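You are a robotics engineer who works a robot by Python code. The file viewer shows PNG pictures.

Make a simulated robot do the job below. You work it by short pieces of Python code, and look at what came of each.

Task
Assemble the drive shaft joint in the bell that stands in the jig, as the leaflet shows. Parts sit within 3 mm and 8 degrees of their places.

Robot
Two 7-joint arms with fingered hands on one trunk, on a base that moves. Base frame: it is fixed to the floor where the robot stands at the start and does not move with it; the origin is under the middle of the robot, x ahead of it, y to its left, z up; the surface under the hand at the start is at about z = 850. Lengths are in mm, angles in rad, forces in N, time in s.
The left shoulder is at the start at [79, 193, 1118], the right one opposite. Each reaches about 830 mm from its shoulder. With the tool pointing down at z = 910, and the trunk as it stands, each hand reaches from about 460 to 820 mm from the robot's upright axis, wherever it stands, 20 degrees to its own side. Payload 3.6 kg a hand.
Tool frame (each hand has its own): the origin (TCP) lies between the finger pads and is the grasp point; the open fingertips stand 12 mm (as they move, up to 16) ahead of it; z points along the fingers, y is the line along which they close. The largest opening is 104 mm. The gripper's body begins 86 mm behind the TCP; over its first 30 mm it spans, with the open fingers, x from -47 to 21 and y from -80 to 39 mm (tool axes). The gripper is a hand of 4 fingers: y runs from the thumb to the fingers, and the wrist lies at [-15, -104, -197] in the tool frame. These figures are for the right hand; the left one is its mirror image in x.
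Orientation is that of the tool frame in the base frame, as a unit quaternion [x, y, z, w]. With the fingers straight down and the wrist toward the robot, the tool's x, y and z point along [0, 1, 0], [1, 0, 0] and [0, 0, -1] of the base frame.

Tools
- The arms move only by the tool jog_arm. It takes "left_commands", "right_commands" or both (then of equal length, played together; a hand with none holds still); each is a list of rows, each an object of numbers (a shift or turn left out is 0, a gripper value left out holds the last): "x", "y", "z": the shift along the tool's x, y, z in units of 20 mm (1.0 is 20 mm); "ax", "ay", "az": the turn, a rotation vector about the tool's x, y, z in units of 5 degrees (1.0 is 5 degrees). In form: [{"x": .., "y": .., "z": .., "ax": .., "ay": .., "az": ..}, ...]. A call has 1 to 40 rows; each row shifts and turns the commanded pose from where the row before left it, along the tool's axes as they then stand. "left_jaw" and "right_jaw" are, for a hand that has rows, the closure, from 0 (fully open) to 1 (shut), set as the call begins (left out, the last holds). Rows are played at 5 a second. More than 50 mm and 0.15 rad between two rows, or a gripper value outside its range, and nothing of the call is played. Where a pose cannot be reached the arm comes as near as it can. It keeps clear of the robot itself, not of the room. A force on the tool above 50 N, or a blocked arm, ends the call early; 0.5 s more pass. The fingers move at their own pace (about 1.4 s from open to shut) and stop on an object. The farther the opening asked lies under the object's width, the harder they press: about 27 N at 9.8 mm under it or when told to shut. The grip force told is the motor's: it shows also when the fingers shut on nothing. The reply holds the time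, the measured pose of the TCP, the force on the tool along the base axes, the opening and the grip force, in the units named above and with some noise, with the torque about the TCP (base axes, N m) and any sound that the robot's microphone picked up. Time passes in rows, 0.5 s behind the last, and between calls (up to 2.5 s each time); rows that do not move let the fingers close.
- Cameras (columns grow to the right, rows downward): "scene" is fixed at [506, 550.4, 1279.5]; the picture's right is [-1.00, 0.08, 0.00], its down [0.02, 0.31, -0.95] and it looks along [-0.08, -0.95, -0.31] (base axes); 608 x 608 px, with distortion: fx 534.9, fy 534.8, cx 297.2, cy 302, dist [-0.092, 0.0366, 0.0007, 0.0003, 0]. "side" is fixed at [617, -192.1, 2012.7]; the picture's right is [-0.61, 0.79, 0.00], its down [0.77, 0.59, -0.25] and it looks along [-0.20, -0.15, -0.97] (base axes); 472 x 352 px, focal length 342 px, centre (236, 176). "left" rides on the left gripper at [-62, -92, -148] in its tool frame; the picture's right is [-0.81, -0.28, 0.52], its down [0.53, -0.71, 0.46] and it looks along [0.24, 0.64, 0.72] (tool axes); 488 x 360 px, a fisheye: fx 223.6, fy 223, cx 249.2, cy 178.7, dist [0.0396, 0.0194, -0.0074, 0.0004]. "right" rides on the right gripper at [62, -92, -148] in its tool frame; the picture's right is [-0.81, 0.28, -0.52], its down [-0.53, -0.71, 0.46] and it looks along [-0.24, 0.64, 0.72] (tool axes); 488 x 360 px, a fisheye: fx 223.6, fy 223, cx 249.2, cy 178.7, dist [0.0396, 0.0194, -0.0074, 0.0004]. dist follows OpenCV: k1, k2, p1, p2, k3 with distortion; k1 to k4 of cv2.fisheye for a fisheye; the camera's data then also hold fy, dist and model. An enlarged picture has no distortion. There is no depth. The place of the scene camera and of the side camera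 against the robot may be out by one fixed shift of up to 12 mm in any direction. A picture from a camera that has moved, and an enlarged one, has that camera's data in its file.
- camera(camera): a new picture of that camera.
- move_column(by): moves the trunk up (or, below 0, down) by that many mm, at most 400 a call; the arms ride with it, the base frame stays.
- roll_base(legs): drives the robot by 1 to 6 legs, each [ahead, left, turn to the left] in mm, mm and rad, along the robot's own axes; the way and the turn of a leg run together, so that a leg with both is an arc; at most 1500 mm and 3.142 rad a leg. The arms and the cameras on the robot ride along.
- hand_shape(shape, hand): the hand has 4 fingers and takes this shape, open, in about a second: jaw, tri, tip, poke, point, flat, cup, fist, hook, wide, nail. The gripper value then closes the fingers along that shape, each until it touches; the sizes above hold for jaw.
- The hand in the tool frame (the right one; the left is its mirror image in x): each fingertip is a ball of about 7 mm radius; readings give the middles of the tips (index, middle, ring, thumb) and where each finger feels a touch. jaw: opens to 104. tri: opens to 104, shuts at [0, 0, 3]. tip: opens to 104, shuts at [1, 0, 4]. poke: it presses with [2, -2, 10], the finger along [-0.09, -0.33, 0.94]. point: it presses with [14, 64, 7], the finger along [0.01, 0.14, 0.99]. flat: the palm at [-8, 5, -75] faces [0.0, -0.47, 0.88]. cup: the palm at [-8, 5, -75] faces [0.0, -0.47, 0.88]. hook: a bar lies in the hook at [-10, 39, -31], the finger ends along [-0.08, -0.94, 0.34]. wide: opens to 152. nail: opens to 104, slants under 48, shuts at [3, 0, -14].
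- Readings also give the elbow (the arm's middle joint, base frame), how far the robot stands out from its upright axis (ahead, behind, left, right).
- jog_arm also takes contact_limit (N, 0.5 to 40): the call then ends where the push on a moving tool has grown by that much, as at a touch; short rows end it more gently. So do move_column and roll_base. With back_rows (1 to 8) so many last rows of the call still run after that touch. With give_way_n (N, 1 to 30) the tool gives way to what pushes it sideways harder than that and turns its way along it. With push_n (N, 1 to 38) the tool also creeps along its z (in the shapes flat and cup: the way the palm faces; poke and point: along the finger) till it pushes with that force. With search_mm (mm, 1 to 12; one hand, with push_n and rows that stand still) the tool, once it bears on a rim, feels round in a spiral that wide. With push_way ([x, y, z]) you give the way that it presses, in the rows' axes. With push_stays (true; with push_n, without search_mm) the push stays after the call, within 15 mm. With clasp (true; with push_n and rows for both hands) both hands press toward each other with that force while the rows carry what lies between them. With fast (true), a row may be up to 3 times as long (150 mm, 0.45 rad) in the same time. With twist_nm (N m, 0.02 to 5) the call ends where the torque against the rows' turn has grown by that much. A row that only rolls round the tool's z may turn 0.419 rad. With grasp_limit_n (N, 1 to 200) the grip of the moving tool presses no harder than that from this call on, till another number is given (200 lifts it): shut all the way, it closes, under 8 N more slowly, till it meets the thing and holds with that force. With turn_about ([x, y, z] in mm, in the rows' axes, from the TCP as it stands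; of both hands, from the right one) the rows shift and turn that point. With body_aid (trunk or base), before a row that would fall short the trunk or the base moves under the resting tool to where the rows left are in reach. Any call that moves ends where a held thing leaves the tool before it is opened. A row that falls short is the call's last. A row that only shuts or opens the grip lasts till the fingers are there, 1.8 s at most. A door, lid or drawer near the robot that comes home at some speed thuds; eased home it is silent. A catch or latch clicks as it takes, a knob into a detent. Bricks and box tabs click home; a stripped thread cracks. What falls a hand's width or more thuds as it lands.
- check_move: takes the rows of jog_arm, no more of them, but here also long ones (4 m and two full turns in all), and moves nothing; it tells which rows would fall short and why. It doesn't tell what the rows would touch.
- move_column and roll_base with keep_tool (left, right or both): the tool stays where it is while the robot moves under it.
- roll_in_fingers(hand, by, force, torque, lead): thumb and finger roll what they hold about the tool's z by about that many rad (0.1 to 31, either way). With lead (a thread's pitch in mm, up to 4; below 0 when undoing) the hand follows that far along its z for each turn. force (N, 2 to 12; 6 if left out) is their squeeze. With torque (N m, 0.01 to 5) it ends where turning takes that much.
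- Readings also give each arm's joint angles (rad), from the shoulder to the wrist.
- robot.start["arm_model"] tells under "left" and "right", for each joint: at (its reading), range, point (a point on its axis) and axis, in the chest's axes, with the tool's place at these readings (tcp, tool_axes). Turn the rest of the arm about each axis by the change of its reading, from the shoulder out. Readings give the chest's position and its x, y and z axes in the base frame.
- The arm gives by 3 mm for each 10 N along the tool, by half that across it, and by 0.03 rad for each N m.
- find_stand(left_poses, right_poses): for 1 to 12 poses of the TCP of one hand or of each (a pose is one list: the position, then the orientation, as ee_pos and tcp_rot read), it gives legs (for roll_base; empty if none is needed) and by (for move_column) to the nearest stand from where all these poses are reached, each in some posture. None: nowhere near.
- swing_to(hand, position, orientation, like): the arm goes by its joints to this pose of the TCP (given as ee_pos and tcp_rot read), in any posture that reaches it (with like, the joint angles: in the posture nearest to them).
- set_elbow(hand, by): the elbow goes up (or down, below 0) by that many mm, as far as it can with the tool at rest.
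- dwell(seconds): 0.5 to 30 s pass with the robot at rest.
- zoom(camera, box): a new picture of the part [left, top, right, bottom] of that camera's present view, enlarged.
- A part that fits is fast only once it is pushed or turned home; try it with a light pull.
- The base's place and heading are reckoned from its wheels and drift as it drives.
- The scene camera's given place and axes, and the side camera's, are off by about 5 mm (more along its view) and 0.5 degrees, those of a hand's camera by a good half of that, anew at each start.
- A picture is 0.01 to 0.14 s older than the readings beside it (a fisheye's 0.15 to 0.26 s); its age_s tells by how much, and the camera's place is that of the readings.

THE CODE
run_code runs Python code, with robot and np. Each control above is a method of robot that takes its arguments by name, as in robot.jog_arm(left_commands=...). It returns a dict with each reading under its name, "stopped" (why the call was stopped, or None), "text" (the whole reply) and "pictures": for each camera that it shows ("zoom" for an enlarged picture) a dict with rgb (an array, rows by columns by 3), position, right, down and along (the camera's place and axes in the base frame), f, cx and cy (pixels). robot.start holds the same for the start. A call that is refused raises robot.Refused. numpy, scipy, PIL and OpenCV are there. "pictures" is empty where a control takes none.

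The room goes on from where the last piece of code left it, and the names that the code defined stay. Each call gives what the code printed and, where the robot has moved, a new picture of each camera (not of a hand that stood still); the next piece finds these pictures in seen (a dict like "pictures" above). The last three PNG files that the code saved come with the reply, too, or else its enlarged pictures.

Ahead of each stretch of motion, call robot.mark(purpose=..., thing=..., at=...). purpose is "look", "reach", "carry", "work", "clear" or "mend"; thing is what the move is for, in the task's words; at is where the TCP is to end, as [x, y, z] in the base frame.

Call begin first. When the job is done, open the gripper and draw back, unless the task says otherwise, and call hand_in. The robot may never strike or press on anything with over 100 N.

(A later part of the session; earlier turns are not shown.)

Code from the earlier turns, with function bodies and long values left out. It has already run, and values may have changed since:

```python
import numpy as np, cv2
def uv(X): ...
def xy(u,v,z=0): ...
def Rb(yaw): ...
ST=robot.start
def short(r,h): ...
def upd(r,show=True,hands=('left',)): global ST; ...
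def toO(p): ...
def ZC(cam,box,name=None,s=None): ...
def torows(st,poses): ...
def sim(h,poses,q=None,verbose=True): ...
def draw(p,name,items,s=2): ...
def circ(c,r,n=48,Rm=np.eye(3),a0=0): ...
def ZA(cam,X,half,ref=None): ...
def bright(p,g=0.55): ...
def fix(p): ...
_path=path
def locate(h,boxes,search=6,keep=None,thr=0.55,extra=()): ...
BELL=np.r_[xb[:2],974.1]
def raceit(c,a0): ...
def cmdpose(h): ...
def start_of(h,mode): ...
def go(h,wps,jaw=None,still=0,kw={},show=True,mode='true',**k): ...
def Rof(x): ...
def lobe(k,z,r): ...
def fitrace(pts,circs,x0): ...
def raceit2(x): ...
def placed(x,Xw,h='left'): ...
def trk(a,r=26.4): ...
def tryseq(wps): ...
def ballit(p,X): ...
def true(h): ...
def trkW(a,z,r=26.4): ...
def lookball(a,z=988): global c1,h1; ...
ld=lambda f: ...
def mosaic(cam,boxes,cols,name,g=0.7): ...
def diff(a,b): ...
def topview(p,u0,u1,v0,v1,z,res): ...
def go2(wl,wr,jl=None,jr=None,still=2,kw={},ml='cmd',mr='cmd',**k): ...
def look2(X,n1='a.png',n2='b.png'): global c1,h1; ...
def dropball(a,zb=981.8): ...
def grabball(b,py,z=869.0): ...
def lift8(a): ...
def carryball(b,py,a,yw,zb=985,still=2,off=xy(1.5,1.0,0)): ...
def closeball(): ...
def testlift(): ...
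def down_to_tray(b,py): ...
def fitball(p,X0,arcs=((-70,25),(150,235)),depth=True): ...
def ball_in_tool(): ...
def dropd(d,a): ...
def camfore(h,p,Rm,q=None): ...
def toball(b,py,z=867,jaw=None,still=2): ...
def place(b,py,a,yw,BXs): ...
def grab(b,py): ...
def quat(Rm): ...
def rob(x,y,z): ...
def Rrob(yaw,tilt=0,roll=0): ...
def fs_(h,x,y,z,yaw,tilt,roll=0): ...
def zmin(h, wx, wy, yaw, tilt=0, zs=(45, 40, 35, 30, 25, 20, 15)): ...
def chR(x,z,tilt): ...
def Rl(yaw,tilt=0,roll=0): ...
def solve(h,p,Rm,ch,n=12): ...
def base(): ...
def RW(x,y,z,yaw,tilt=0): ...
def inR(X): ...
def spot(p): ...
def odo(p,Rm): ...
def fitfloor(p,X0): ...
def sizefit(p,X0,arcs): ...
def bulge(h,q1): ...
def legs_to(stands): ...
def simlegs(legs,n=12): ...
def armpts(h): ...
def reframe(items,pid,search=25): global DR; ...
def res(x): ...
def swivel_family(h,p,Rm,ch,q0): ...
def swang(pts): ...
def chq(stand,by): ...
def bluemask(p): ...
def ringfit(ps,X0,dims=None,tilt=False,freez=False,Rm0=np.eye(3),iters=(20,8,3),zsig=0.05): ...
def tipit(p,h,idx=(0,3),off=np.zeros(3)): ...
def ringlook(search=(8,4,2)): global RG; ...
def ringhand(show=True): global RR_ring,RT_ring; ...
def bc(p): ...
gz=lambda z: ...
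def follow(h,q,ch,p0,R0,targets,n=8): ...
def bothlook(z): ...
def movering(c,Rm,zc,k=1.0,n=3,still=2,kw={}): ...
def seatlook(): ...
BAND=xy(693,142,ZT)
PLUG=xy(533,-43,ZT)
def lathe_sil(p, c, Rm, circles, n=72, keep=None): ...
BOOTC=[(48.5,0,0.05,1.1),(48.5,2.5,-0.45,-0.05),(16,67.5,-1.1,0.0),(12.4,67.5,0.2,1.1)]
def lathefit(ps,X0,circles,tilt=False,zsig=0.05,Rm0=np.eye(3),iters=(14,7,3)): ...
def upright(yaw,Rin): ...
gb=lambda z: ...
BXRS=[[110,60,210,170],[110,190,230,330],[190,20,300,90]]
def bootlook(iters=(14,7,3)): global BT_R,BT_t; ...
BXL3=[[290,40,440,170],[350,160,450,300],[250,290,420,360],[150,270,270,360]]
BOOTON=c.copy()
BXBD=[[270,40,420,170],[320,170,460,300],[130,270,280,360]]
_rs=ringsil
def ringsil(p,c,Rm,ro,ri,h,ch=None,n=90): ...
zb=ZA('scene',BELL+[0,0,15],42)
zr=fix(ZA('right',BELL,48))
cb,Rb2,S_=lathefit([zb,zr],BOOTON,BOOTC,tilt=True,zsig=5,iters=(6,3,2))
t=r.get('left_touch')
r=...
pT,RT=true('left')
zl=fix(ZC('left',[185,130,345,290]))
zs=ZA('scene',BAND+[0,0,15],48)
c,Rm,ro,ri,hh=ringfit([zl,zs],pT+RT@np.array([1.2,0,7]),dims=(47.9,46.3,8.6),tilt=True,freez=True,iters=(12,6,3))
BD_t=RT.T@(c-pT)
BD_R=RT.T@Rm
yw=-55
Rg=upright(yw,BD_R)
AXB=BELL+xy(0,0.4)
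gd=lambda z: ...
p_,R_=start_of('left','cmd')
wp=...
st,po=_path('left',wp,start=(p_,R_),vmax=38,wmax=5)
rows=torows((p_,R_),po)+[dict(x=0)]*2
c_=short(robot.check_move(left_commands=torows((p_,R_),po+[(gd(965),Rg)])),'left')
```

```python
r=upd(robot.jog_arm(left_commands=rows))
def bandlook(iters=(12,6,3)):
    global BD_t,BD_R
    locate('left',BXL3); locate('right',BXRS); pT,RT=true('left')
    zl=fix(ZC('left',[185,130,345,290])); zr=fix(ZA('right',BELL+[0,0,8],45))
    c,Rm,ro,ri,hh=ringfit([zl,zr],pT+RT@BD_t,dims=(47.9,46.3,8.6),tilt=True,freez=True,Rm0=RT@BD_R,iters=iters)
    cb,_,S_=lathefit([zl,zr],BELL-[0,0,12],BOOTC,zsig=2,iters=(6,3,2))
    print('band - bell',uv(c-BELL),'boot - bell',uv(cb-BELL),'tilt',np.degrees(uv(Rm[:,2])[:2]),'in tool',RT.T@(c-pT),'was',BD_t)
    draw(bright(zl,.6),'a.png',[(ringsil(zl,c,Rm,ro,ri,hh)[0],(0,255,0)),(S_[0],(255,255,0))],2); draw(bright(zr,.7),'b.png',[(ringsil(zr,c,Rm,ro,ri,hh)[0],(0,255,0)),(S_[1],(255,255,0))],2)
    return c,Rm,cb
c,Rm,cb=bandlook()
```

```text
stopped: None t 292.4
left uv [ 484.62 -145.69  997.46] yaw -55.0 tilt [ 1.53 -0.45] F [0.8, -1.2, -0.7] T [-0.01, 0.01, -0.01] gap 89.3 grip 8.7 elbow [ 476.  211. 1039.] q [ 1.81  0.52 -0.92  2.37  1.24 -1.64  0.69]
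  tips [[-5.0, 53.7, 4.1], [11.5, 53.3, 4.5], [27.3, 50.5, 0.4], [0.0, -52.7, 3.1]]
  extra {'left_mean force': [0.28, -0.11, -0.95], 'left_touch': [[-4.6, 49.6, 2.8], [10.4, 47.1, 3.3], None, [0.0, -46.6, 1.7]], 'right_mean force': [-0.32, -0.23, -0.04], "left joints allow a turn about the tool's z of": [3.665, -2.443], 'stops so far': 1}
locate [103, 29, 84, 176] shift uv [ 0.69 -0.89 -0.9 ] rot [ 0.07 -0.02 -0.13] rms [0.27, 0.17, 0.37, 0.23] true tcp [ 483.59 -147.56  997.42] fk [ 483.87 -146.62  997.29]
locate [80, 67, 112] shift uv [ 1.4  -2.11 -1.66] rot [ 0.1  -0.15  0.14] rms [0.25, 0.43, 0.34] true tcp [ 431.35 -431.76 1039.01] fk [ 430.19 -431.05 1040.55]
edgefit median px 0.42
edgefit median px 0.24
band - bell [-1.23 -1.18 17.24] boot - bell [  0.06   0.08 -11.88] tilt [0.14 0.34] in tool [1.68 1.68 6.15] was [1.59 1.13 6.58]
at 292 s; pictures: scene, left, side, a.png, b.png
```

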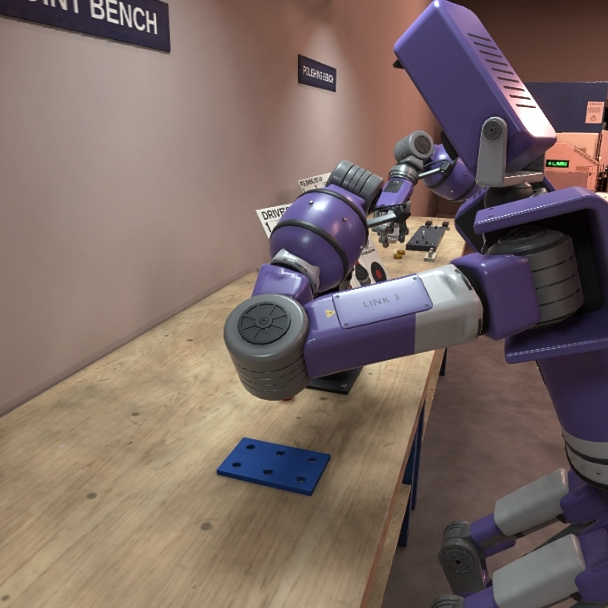

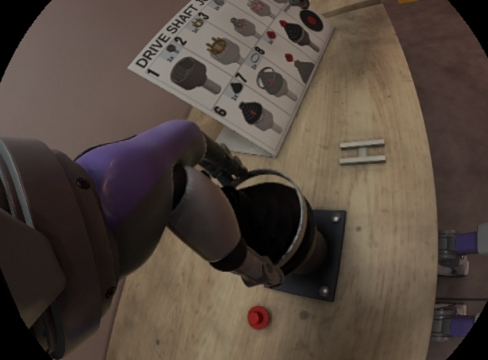

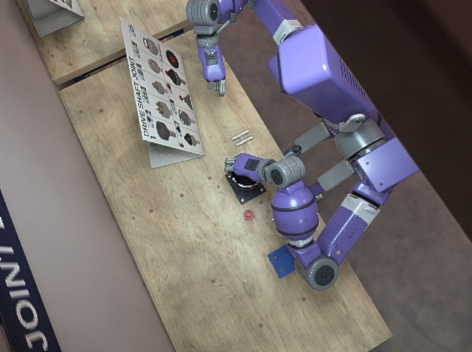

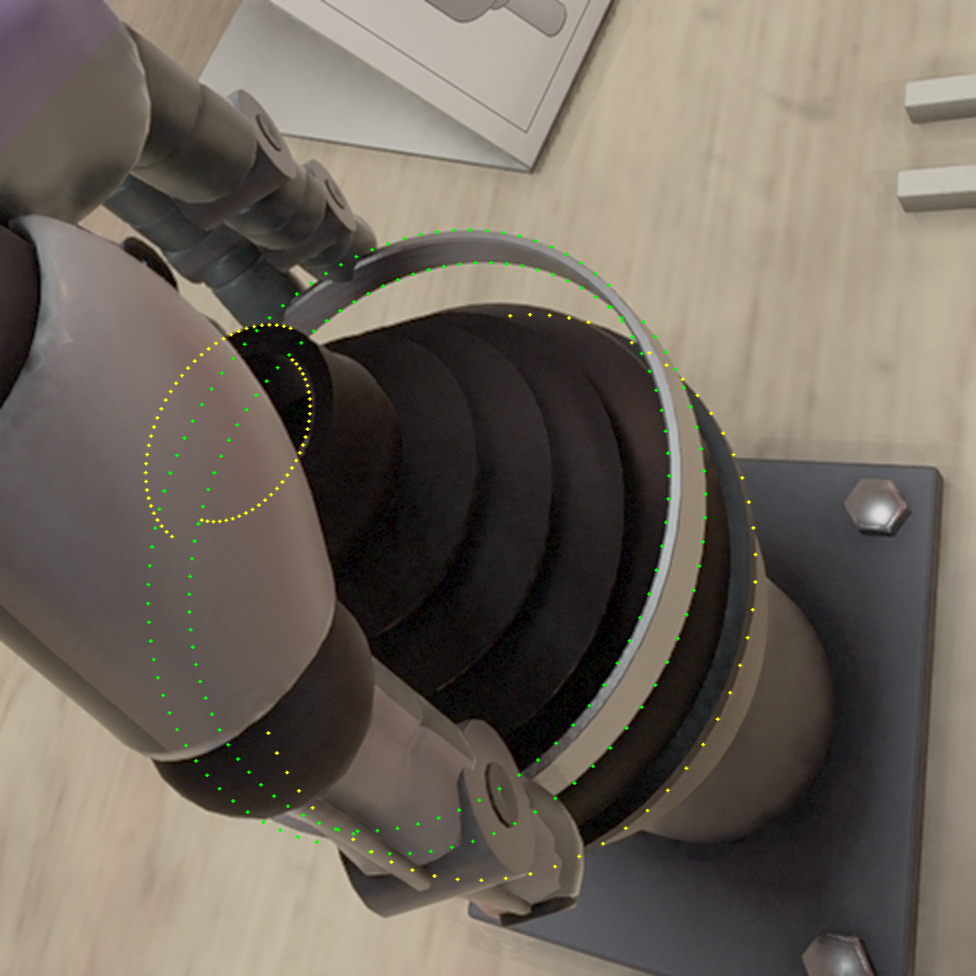

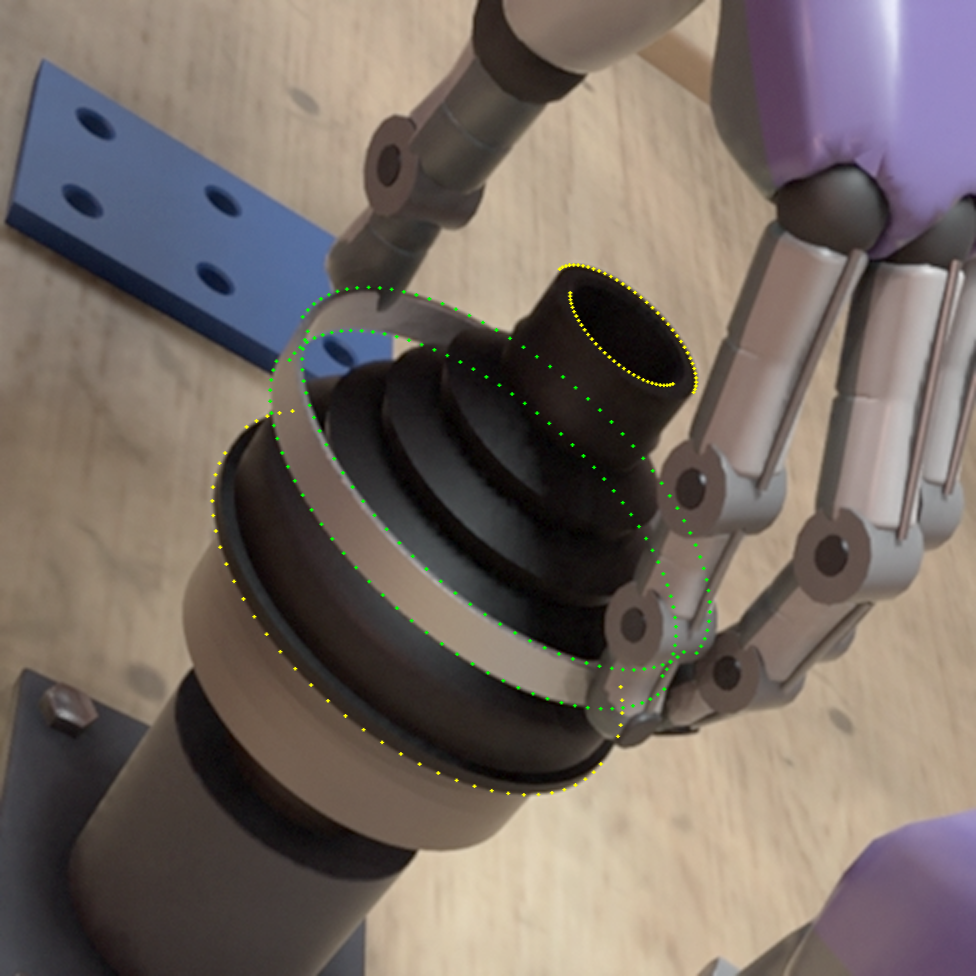

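```python
print(BOOTC)
print({k:v for k,v in ST.items() if k.startswith('left') and 'joint' not in k})
print(uv(true('left')[0]),uv(cmdpose('left')[0]))
c,Rm,cb=bandlook()
```

```text
[(48.5, 0, 0.05, 1.1), (48.5, 2.5, -0.45, -0.05), (16, 67.5, -1.1, 0.0), (12.4, 67.5, 0.2, 1.1)]
{'left_ee_pos': [416.3, -319.1, 999.0], 'left_tcp_rot': [0.993, 0.115, 0.013, 0.005], 'left_ft_force': [0.8, -1.2, -0.7], 'left_torque': [-0.01, 0.01, -0.01], 'left_finger_gap': 89.3, 'left_grasp_force': 8.7, 'left_shape': 'jaw', 'left_fingertips': [[-5.0, 53.7, 4.1], [11.5, 53.3, 4.5], [27.3, 50.5, 0.4], [0.0, -52.7, 3.1]], 'left_elbow': [520.8, 1.0, 1039.4], 'left_mean force': [0.28, -0.11, -0.95], 'left_touch': [[-4.6, 49.6, 2.8], [10.4, 47.1, 3.3], None, [0.0, -46.6, 1.7]]}
[ 483.59 -147.56  997.42] [ 485.1  -146.5   998.53]
locate [103, 29, 83, 176] shift uv [ 0.66 -0.87 -0.92] rot [ 0.06 -0.02 -0.13] rms [0.3, 0.16, 0.36, 0.23] true tcp [ 483.58 -147.55  997.41] fk [ 483.87 -146.62  997.29]
locate [80, 66, 112] shift uv [ 1.37 -2.13 -1.57] rot [ 0.1  -0.16  0.14] rms [0.25, 0.33, 0.34] true tcp [ 431.32 -431.79 1039.1 ] fk [ 430.19 -431.05 1040.55]
edgefit median px 0.61
edgefit median px 0.23
band - bell [-1.41 -1.18 17.41] boot - bell [  0.05   0.11 -11.85] tilt [-0.16  0.16] in tool [1.54 1.6  5.96] was [1.59 1.13 6.58]
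at 292 s; pictures: scene, side, a.png, b.png
```

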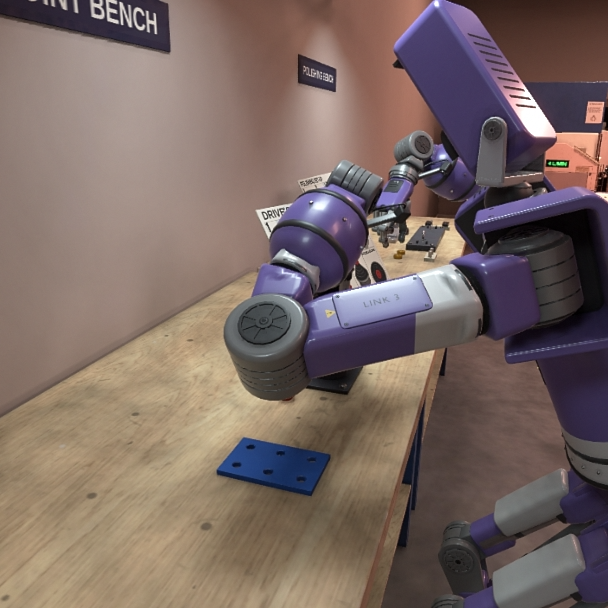

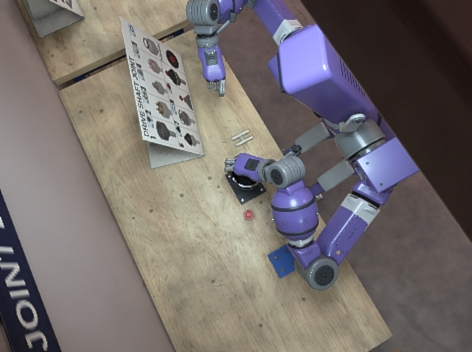

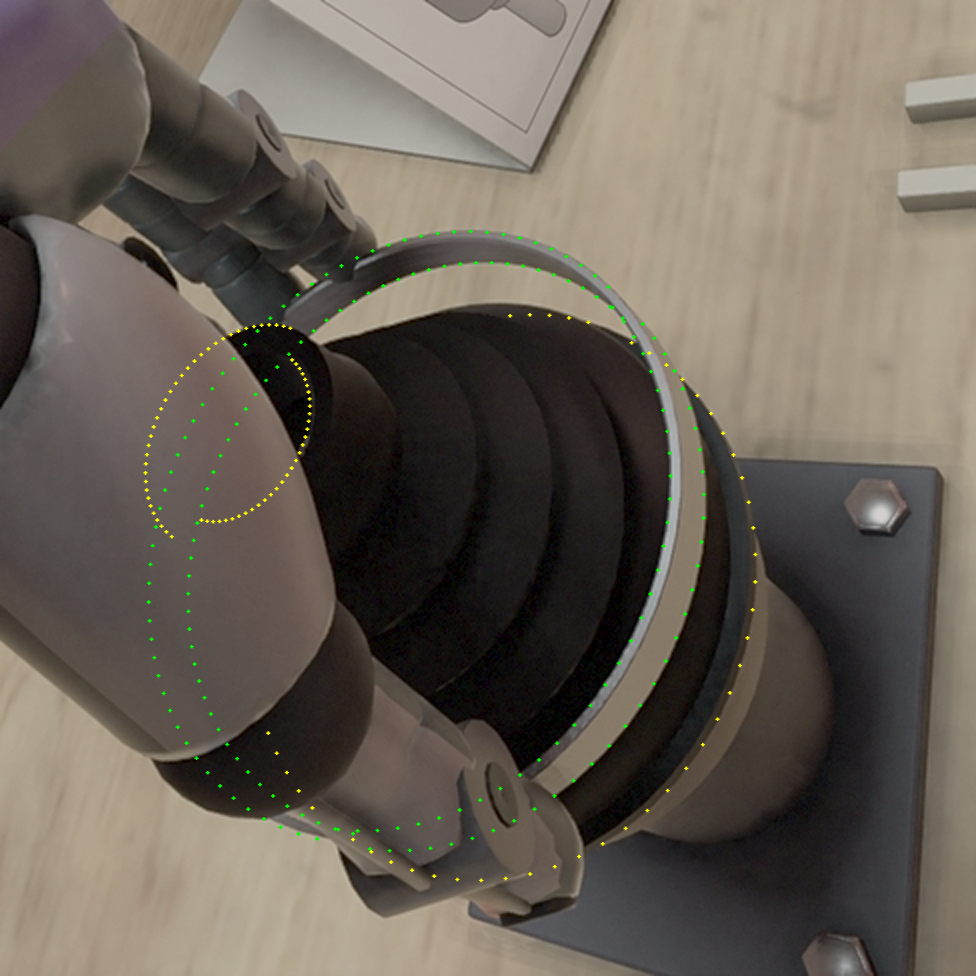

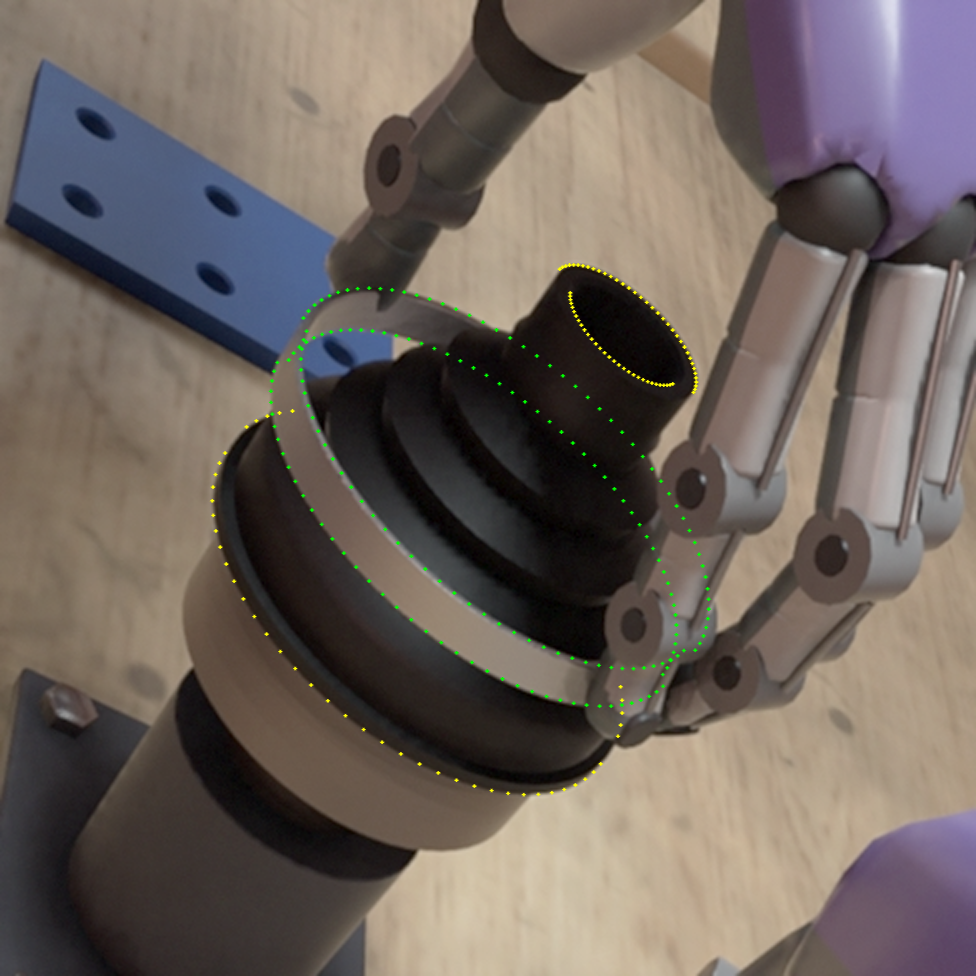

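```python
pc,Rc=cmdpose('left'); d=cb-c; d[2]=0
p1=pc+d+[0,0,-5]; p2=pc+d+[0,0,-23.0]
robot.mark(purpose='carry',thing='steel band onto the boot',at=[float(a) for a in toO(p2)])
poses=[(pc+d*0.6+[0,0,-2],Rc),(p1,Rc)]+[(p1+(p2-p1)*k/6,Rc) for k in range(1,7)]
rows=torows((pc,Rc),poses)+[dict(x=0)]*2
r=upd(robot.jog_arm(left_commands=rows,contact_limit=5)); print(r['text'][-600:])
c,Rm,cb=bandlook()
```

```text
stopped: None t 294.6
left uv [ 485.53 -146.62  975.36] yaw -55.0 tilt [ 1.53 -0.45] F [0.2, 2.2, 2.9] T [0.02, 0.01, -0.01] gap 91.2 grip 9.1 elbow [ 468.  219. 1029.] q [ 1.75  0.55 -0.95  2.39  1.18 -1.61  0.66]
  tips [[-5.1, 53.4, 4.6], [11.5, 53.3, 4.5], [27.3, 50.5, 0.4], [-0.4, -53.0, 3.4]]
  extra {'left_mean force': [-0.2, 0.92, 2.9], 'left_touch': [[-5.5, 47.6, 2.9], [9.9, 47.2, 3.5], None, [0.0, -46.7, 1.8]], 'right_mean force': [-0.24, 0.27, -0.08], "left joints allow a turn about the tool's z of": [3.665, -2.443], 'heard': 'snap', 'stops so far': 1}
_force: 0.0
right_shape: nail
right_fingertips: [[-0.4, 35.1, -7.0], [-9.2, -4.3, -47.4], [-24.9, -6.7, -55.6], [-0.8, -36.0, -7.6]]
right_joint angles: [-0.173, 1.438, 1.257, 2.178, 2.204, -1.539, -0.618]
right_elbow: [-51.7, -666.9, 1099.0]
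left joints allow a turn about the tool's z of: [3.665, -2.443]
trunk travel left (down, up): [-346.0, 191.0]
robot x, y, heading: [70.1, -173.4, -0.382]
stands out: [448.0, 274.0, 407.0, 570.0]
chest position: [127.2, -192.3, 1126.1]
chest axes: [[0.7884, -0.3187, -0.5261], [0.3747, 0.9271, -0.0001], [0.4878, -0.1971, 0.8504]]
heard: snap
stops so far: 1
locate [88, 29, 56, 153] shift uv [-0.6  -0.94  1.19] rot [ 0.06  0.01 -0.07] rms [0.19, 0.18, 0.24, 0.19] true tcp [ 485.88 -146.99  975.37] fk [ 486.69 -145.78  976.24]
locate [80, 67, 116] shift uv [ 1.26 -2.08 -1.36] rot [ 0.1  -0.14  0.13] rms [0.23, 0.42, 0.29] true tcp [ 431.09 -431.62 1039.35] fk [ 430.06 -430.89 1040.62]
edgefit median px 0.62
edgefit median px 0.23
band - bell [ 0.13  0.08 -4.43] boot - bell [  0.2    0.12 -11.79] tilt [0.36 0.11] in tool [1.32 0.59 5.74] was [1.59 1.13 6.58]
at 295 s; pictures: scene, left, side, a.png, b.png
```

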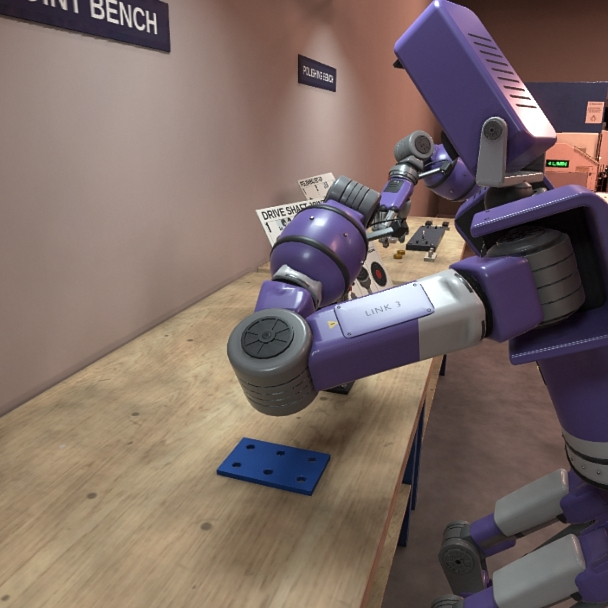

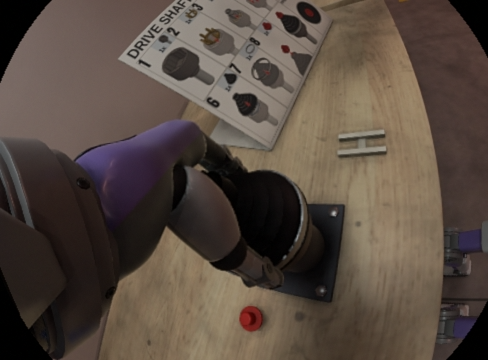

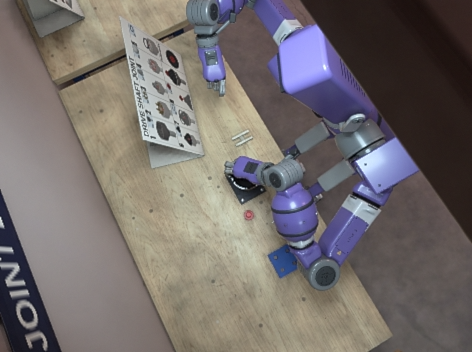

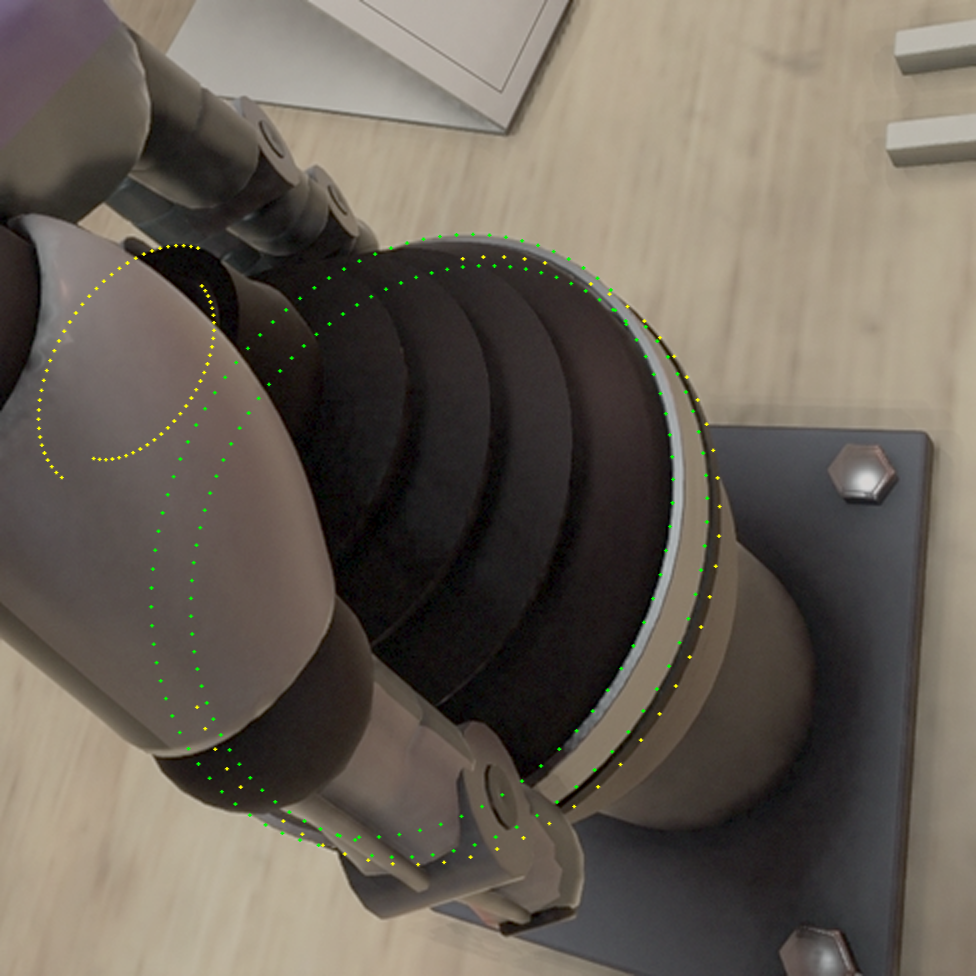

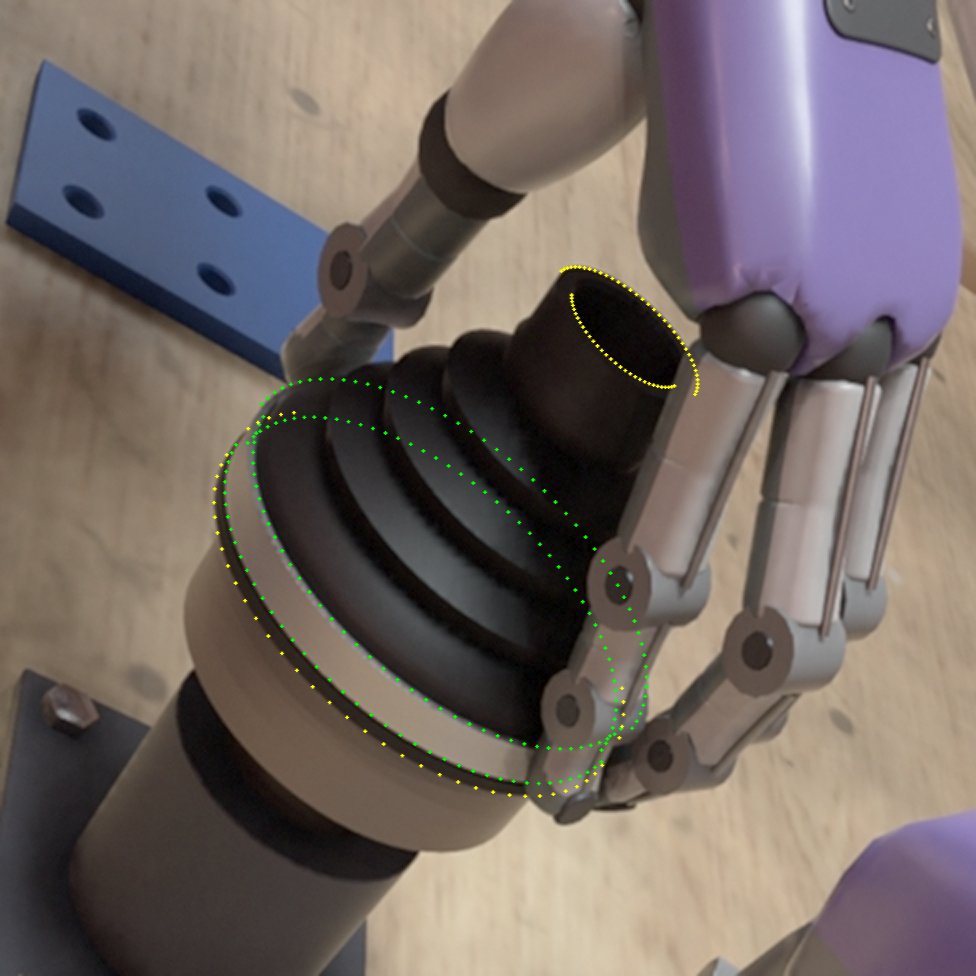

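```python
print(uv(PLUG))
zl=fix(ZA('left',PLUG+[0,0,12],18)); zr=fix(ZA('right',PLUG+[0,0,12],12)); zs=fix(ZA('side',PLUG+[0,0,12],8))
for z_,n in [(zl,'a.png'),(zr,'b.png'),(zs,'c.png')]:
    draw(z_,n,[(circ(PLUG+[0,0,10.7],17,48),(0,255,0)),(circ(PLUG+[0,0,23.7],8.8,36),(0,255,0))],2)
```

```text
[533.  -43.  849.3]
at 295 s; pictures: a.png, b.png, c.png
```

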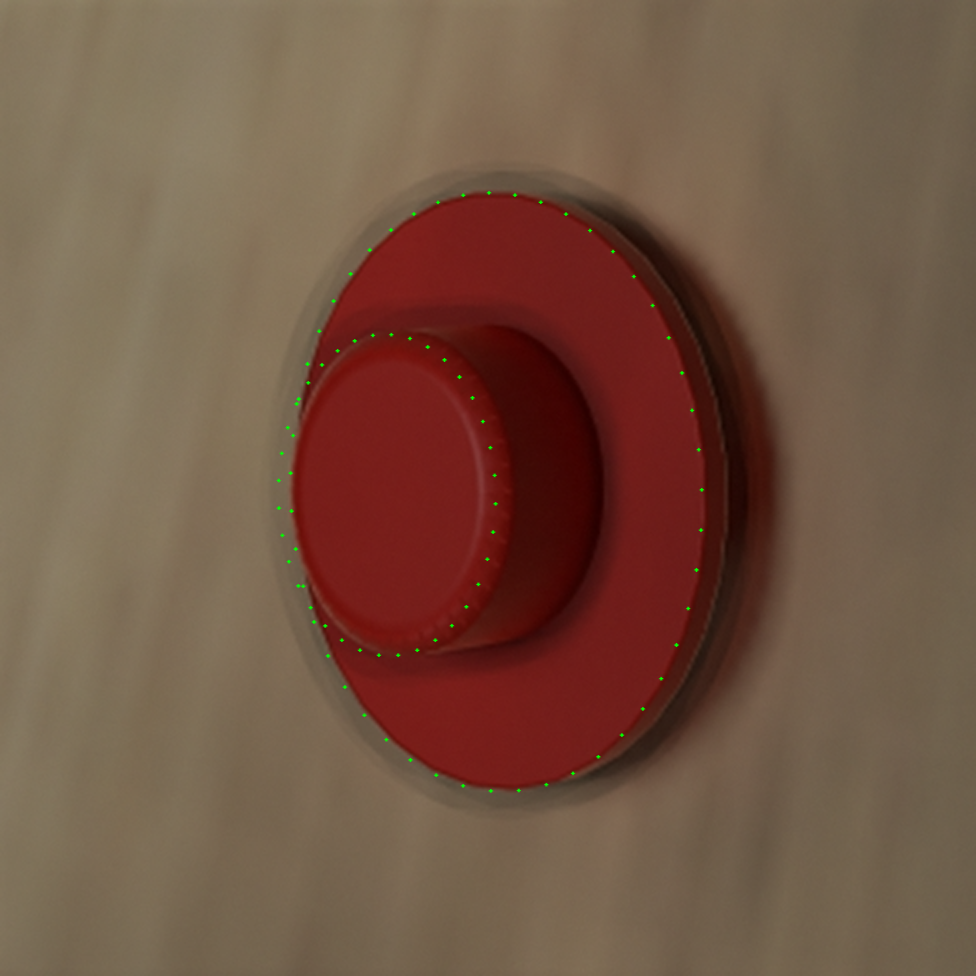

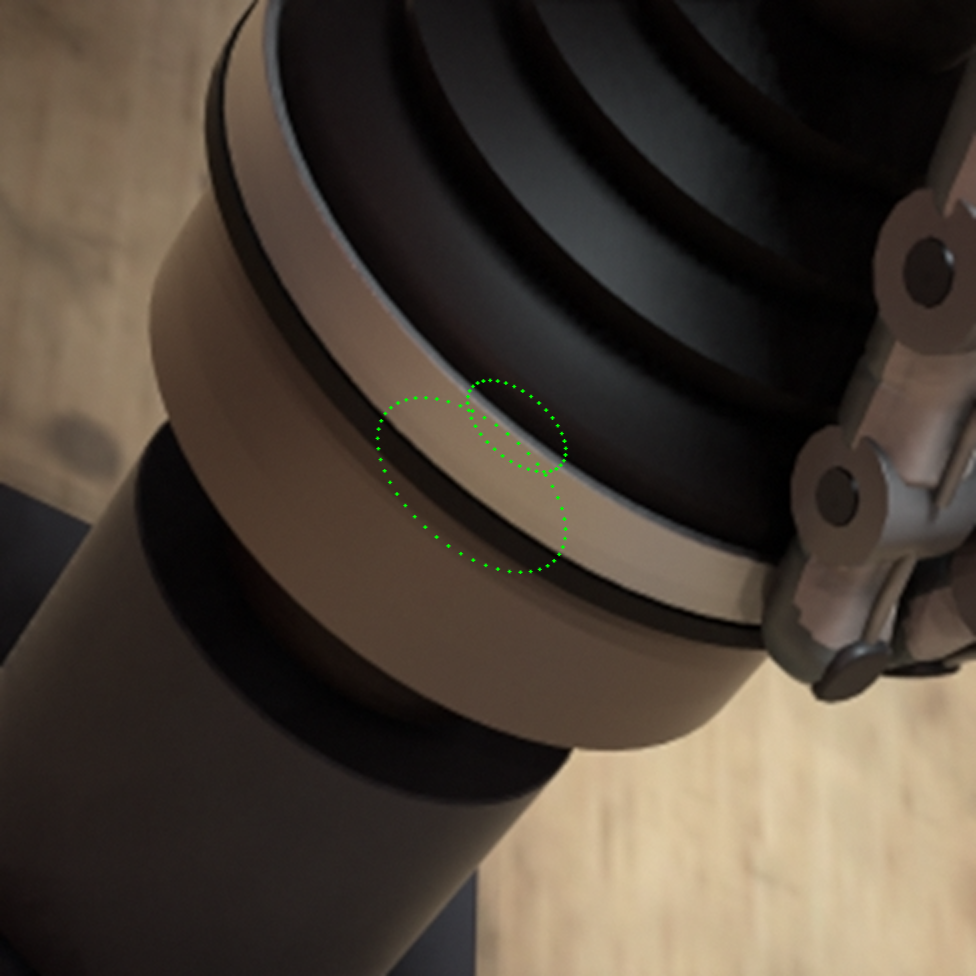

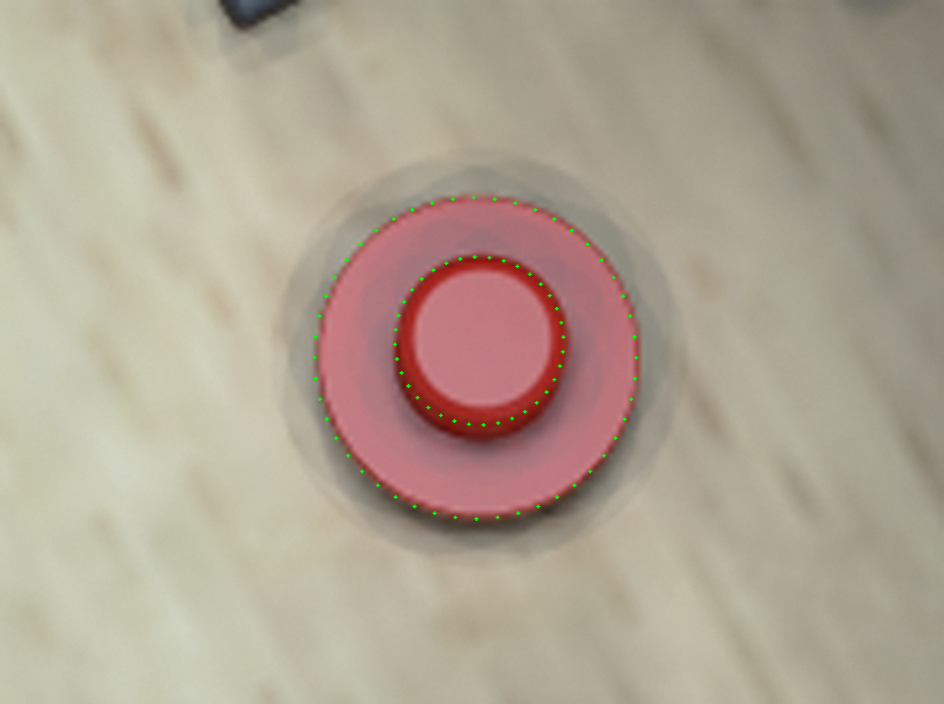

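```python
PLC=[(17,0,-0.6,1.1),(8.9,0,0.2,1.1)]
cp,_,S_=lathefit([zl,zs],PLUG+[0,0,10.7],[(17,0,-0.6,0.1),(17,0,0.3,1.1)],zsig=2,iters=(8,4,2))
print(uv(cp))
pc,Rc=cmdpose('left'); print(uv(pc))
for yaw in (-55,-45,-35):
    Rg=Rb(yaw); pg=cp+[0,0,11.3]-Rg@np.array([2.3,0,0])
    wps=[(pc+[0,0,40],Rc),(pc+xy(6,10,0)-xy(0,0,0)+[0,0,66],Rc),(pc*0.35+pg*0.65+[0,0,1030-(pc[2]*.35+pg[2]*.65)],Rg),(pg+[0,0,95],Rg),(pg+[0,0,45],Rg)]
    st,po=_path('left',wps,start=(pc,Rc),vmax=32)
    o=sim('left',po+[(pg+[0,0,20],Rg),(pg,Rg)])
    # clearance of fingers to boot
    print(yaw,len(po),short(robot.check_move(left_commands=torows(st,po+[(pg+[0,0,20],Rg),(pg,Rg)])),'left'))
for p,Rm_ in po: print(uv(p).round(),(Rm_.T@(BELL-p)).round())
```

```text
edgefit median px 0.35
[532.47 -43.2  860.57]
[ 486.84 -145.39  975.48]
sim err 0.0 min leaflet clearance 153 lowest elbow 979.0 end elbow [348. 290. 979.] [ 1.33  0.91 -0.82  2.3   1.14 -1.28  0.2 ]
-55 10 ok
sim err 0.0 min leaflet clearance 153 lowest elbow 983.0 end elbow [351. 290. 983.] [ 1.36  0.91 -0.87  2.35  1.   -1.32  0.44]
-45 10 ok
sim err 0.0 min leaflet clearance 153 lowest elbow 986.0 end elbow [357. 287. 986.] [ 1.4   0.9  -0.94  2.4   0.88 -1.39  0.68]
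-35 11 ok
[ 487. -145.  993.] [-1.  1. 19.]
[ 487. -144. 1023.] [-3.  1. 49.]
[ 495. -132. 1041.] [-17.   7.  67.]
[ 502. -115. 1039.] [-33.  13.  65.]
[ 509.  -97. 1036.] [-52.  16.  61.]
[ 516.  -80. 1030.] [-71.  15.  56.]
[ 524.  -61. 1010.] [-91.  19.  36.]
[530. -47. 979.] [-107.   22.    5.]
[531. -45. 950.] [-108.   22.  -25.]
[531. -45. 928.] [-108.   22.  -46.]
[531. -45. 917.] [-108.   22.  -57.]
at 295 s; pictures: scene, side
```

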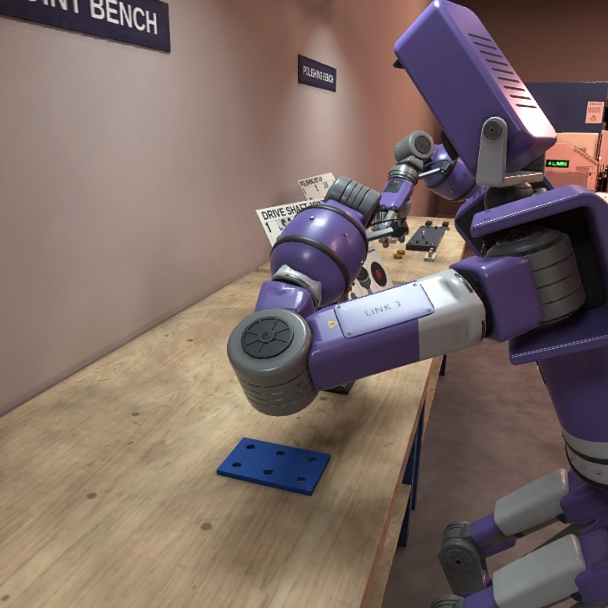

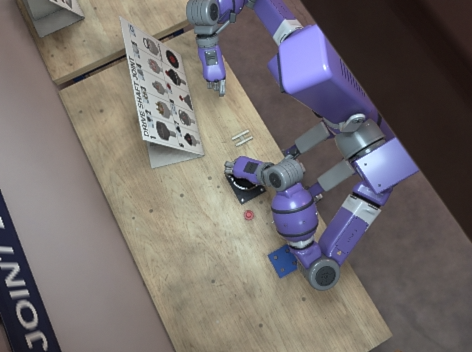

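```python
yaw=-45; Rg=Rb(yaw); pg=cp+[0,0,11.3]-Rg@np.array([2.3,0,0])
wps=[(pc+[0,0,40],Rc),(pc+xy(6,10,0)-xy(0,0,0)+[0,0,68],Rc),(pc*0.35+pg*0.65+[0,0,1033-(pc[2]*.35+pg[2]*.65)],Rg),(pg+[0,0,95],Rg),(pg+[0,0,45],Rg)]
st,po=_path('left',wps,start=(pc,Rc),vmax=28)
rows=[dict(x=0)]*3+torows(st,po)+[dict(x=0)]*2
robot.mark(purpose='reach',thing='red plug',at=[float(a) for a in toO(pg)])
r=upd(robot.jog_arm(left_commands=rows,left_jaw=0.0))
```

```text
stopped: None t 298.8
left uv [531.18 -43.94 917.36] yaw -45.4 tilt [-0.02  0.11] F [-0.5, -0.3, -0.7] T [0.02, 0.01, -0.03] gap 101.6 grip 0.1 elbow [ 380.  305. 1002.] q [ 1.49  0.9  -0.83  2.36  1.14 -1.41  0.46]
  tips [[-6.2, 58.1, 3.1], [10.9, 59.3, 3.6], [27.4, 59.1, 0.3], [0.1, -60.6, 2.1]]
  extra {'left_mean force': [0.23, 0.0, -0.27], 'right_mean force': [-0.32, -0.12, -0.29], "left joints allow a turn about the tool's z of": [3.665, -2.094], 'stops so far': 1}
at 299 s; pictures: scene, left, side
```

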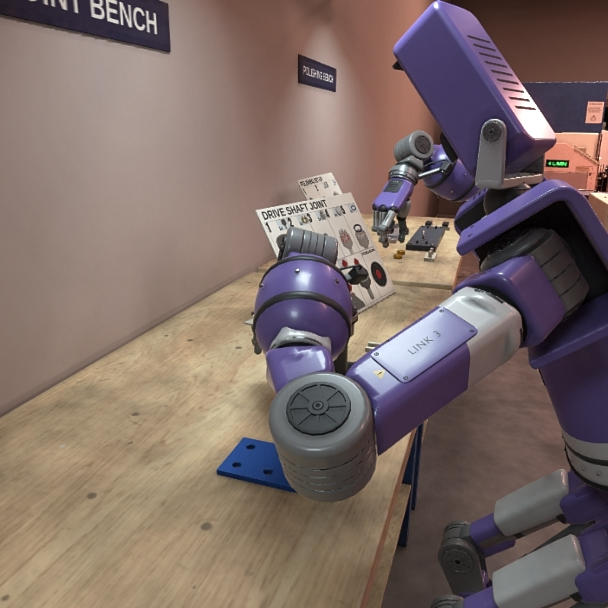

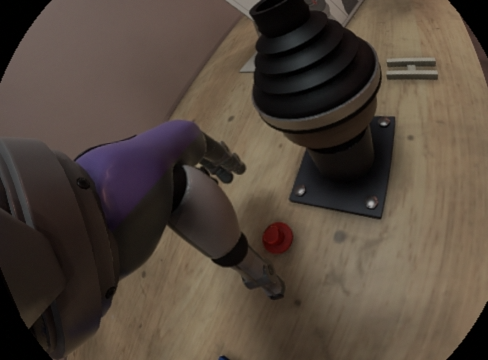

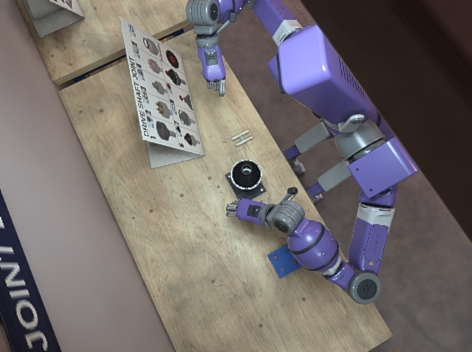

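```python
locate('left',[[280,110,410,240],[330,30,450,150],[290,210,420,340]])
pT,RT=true('left')
zl=fix(ZA('left',cp,24))
cp2,_,S_=lathefit([zl],cp,[(17,0,-0.6,0.1),(17,0,0.3,1.1)],zsig=2,iters=(14,6,3))
print(uv(cp2),'in tool',RT.T@(cp2-pT), 'old', RT.T@(cp-pT))
draw(zl,'a.png',[(S_[0],(0,255,0)),(circ(cp2+[0,0,11],8.9,36),(0,255,0)),(circ(cp2,8.9,36),(255,255,0)),(circ(cp2-[0,0,11.3],11.5,36),(0,255,255))],2)
zb=fix(ZC('left',[235,0,395,160])); draw(bright(zb,.6),'b.png',[(circ(BELL+[0,0,-0.5],47.9,72),(0,255,0)),(circ(BELL+[0,0,-9.1],47.9,72),(0,255,0)),(circ(BELL+[0,0,55.7],16,48),(255,255,0))],2)
zs=fix(ZA('side',BELL+[0,0,20],24)); draw(zs,'c.png',[(circ(BELL+[0,0,-0.5],47.9,72),(0,255,0)),(circ(BELL+[0,0,55.7],11.75,48),(255,255,0))],2)
```

```text
locate [54, 40] shift uv [-0.07 -1.25  0.34] rot [0.02 0.   0.05] rms [0.12, 1.16] true tcp [531.78 -45.52 917.04] fk [532.58 -44.05 916.47]
edgefit median px 0.26
[533.18 -43.15 859.59] in tool [ 2.57 -0.6  57.45] old [ 2.03 -1.07 56.47]
at 299 s; pictures: a.png, b.png, c.png
```

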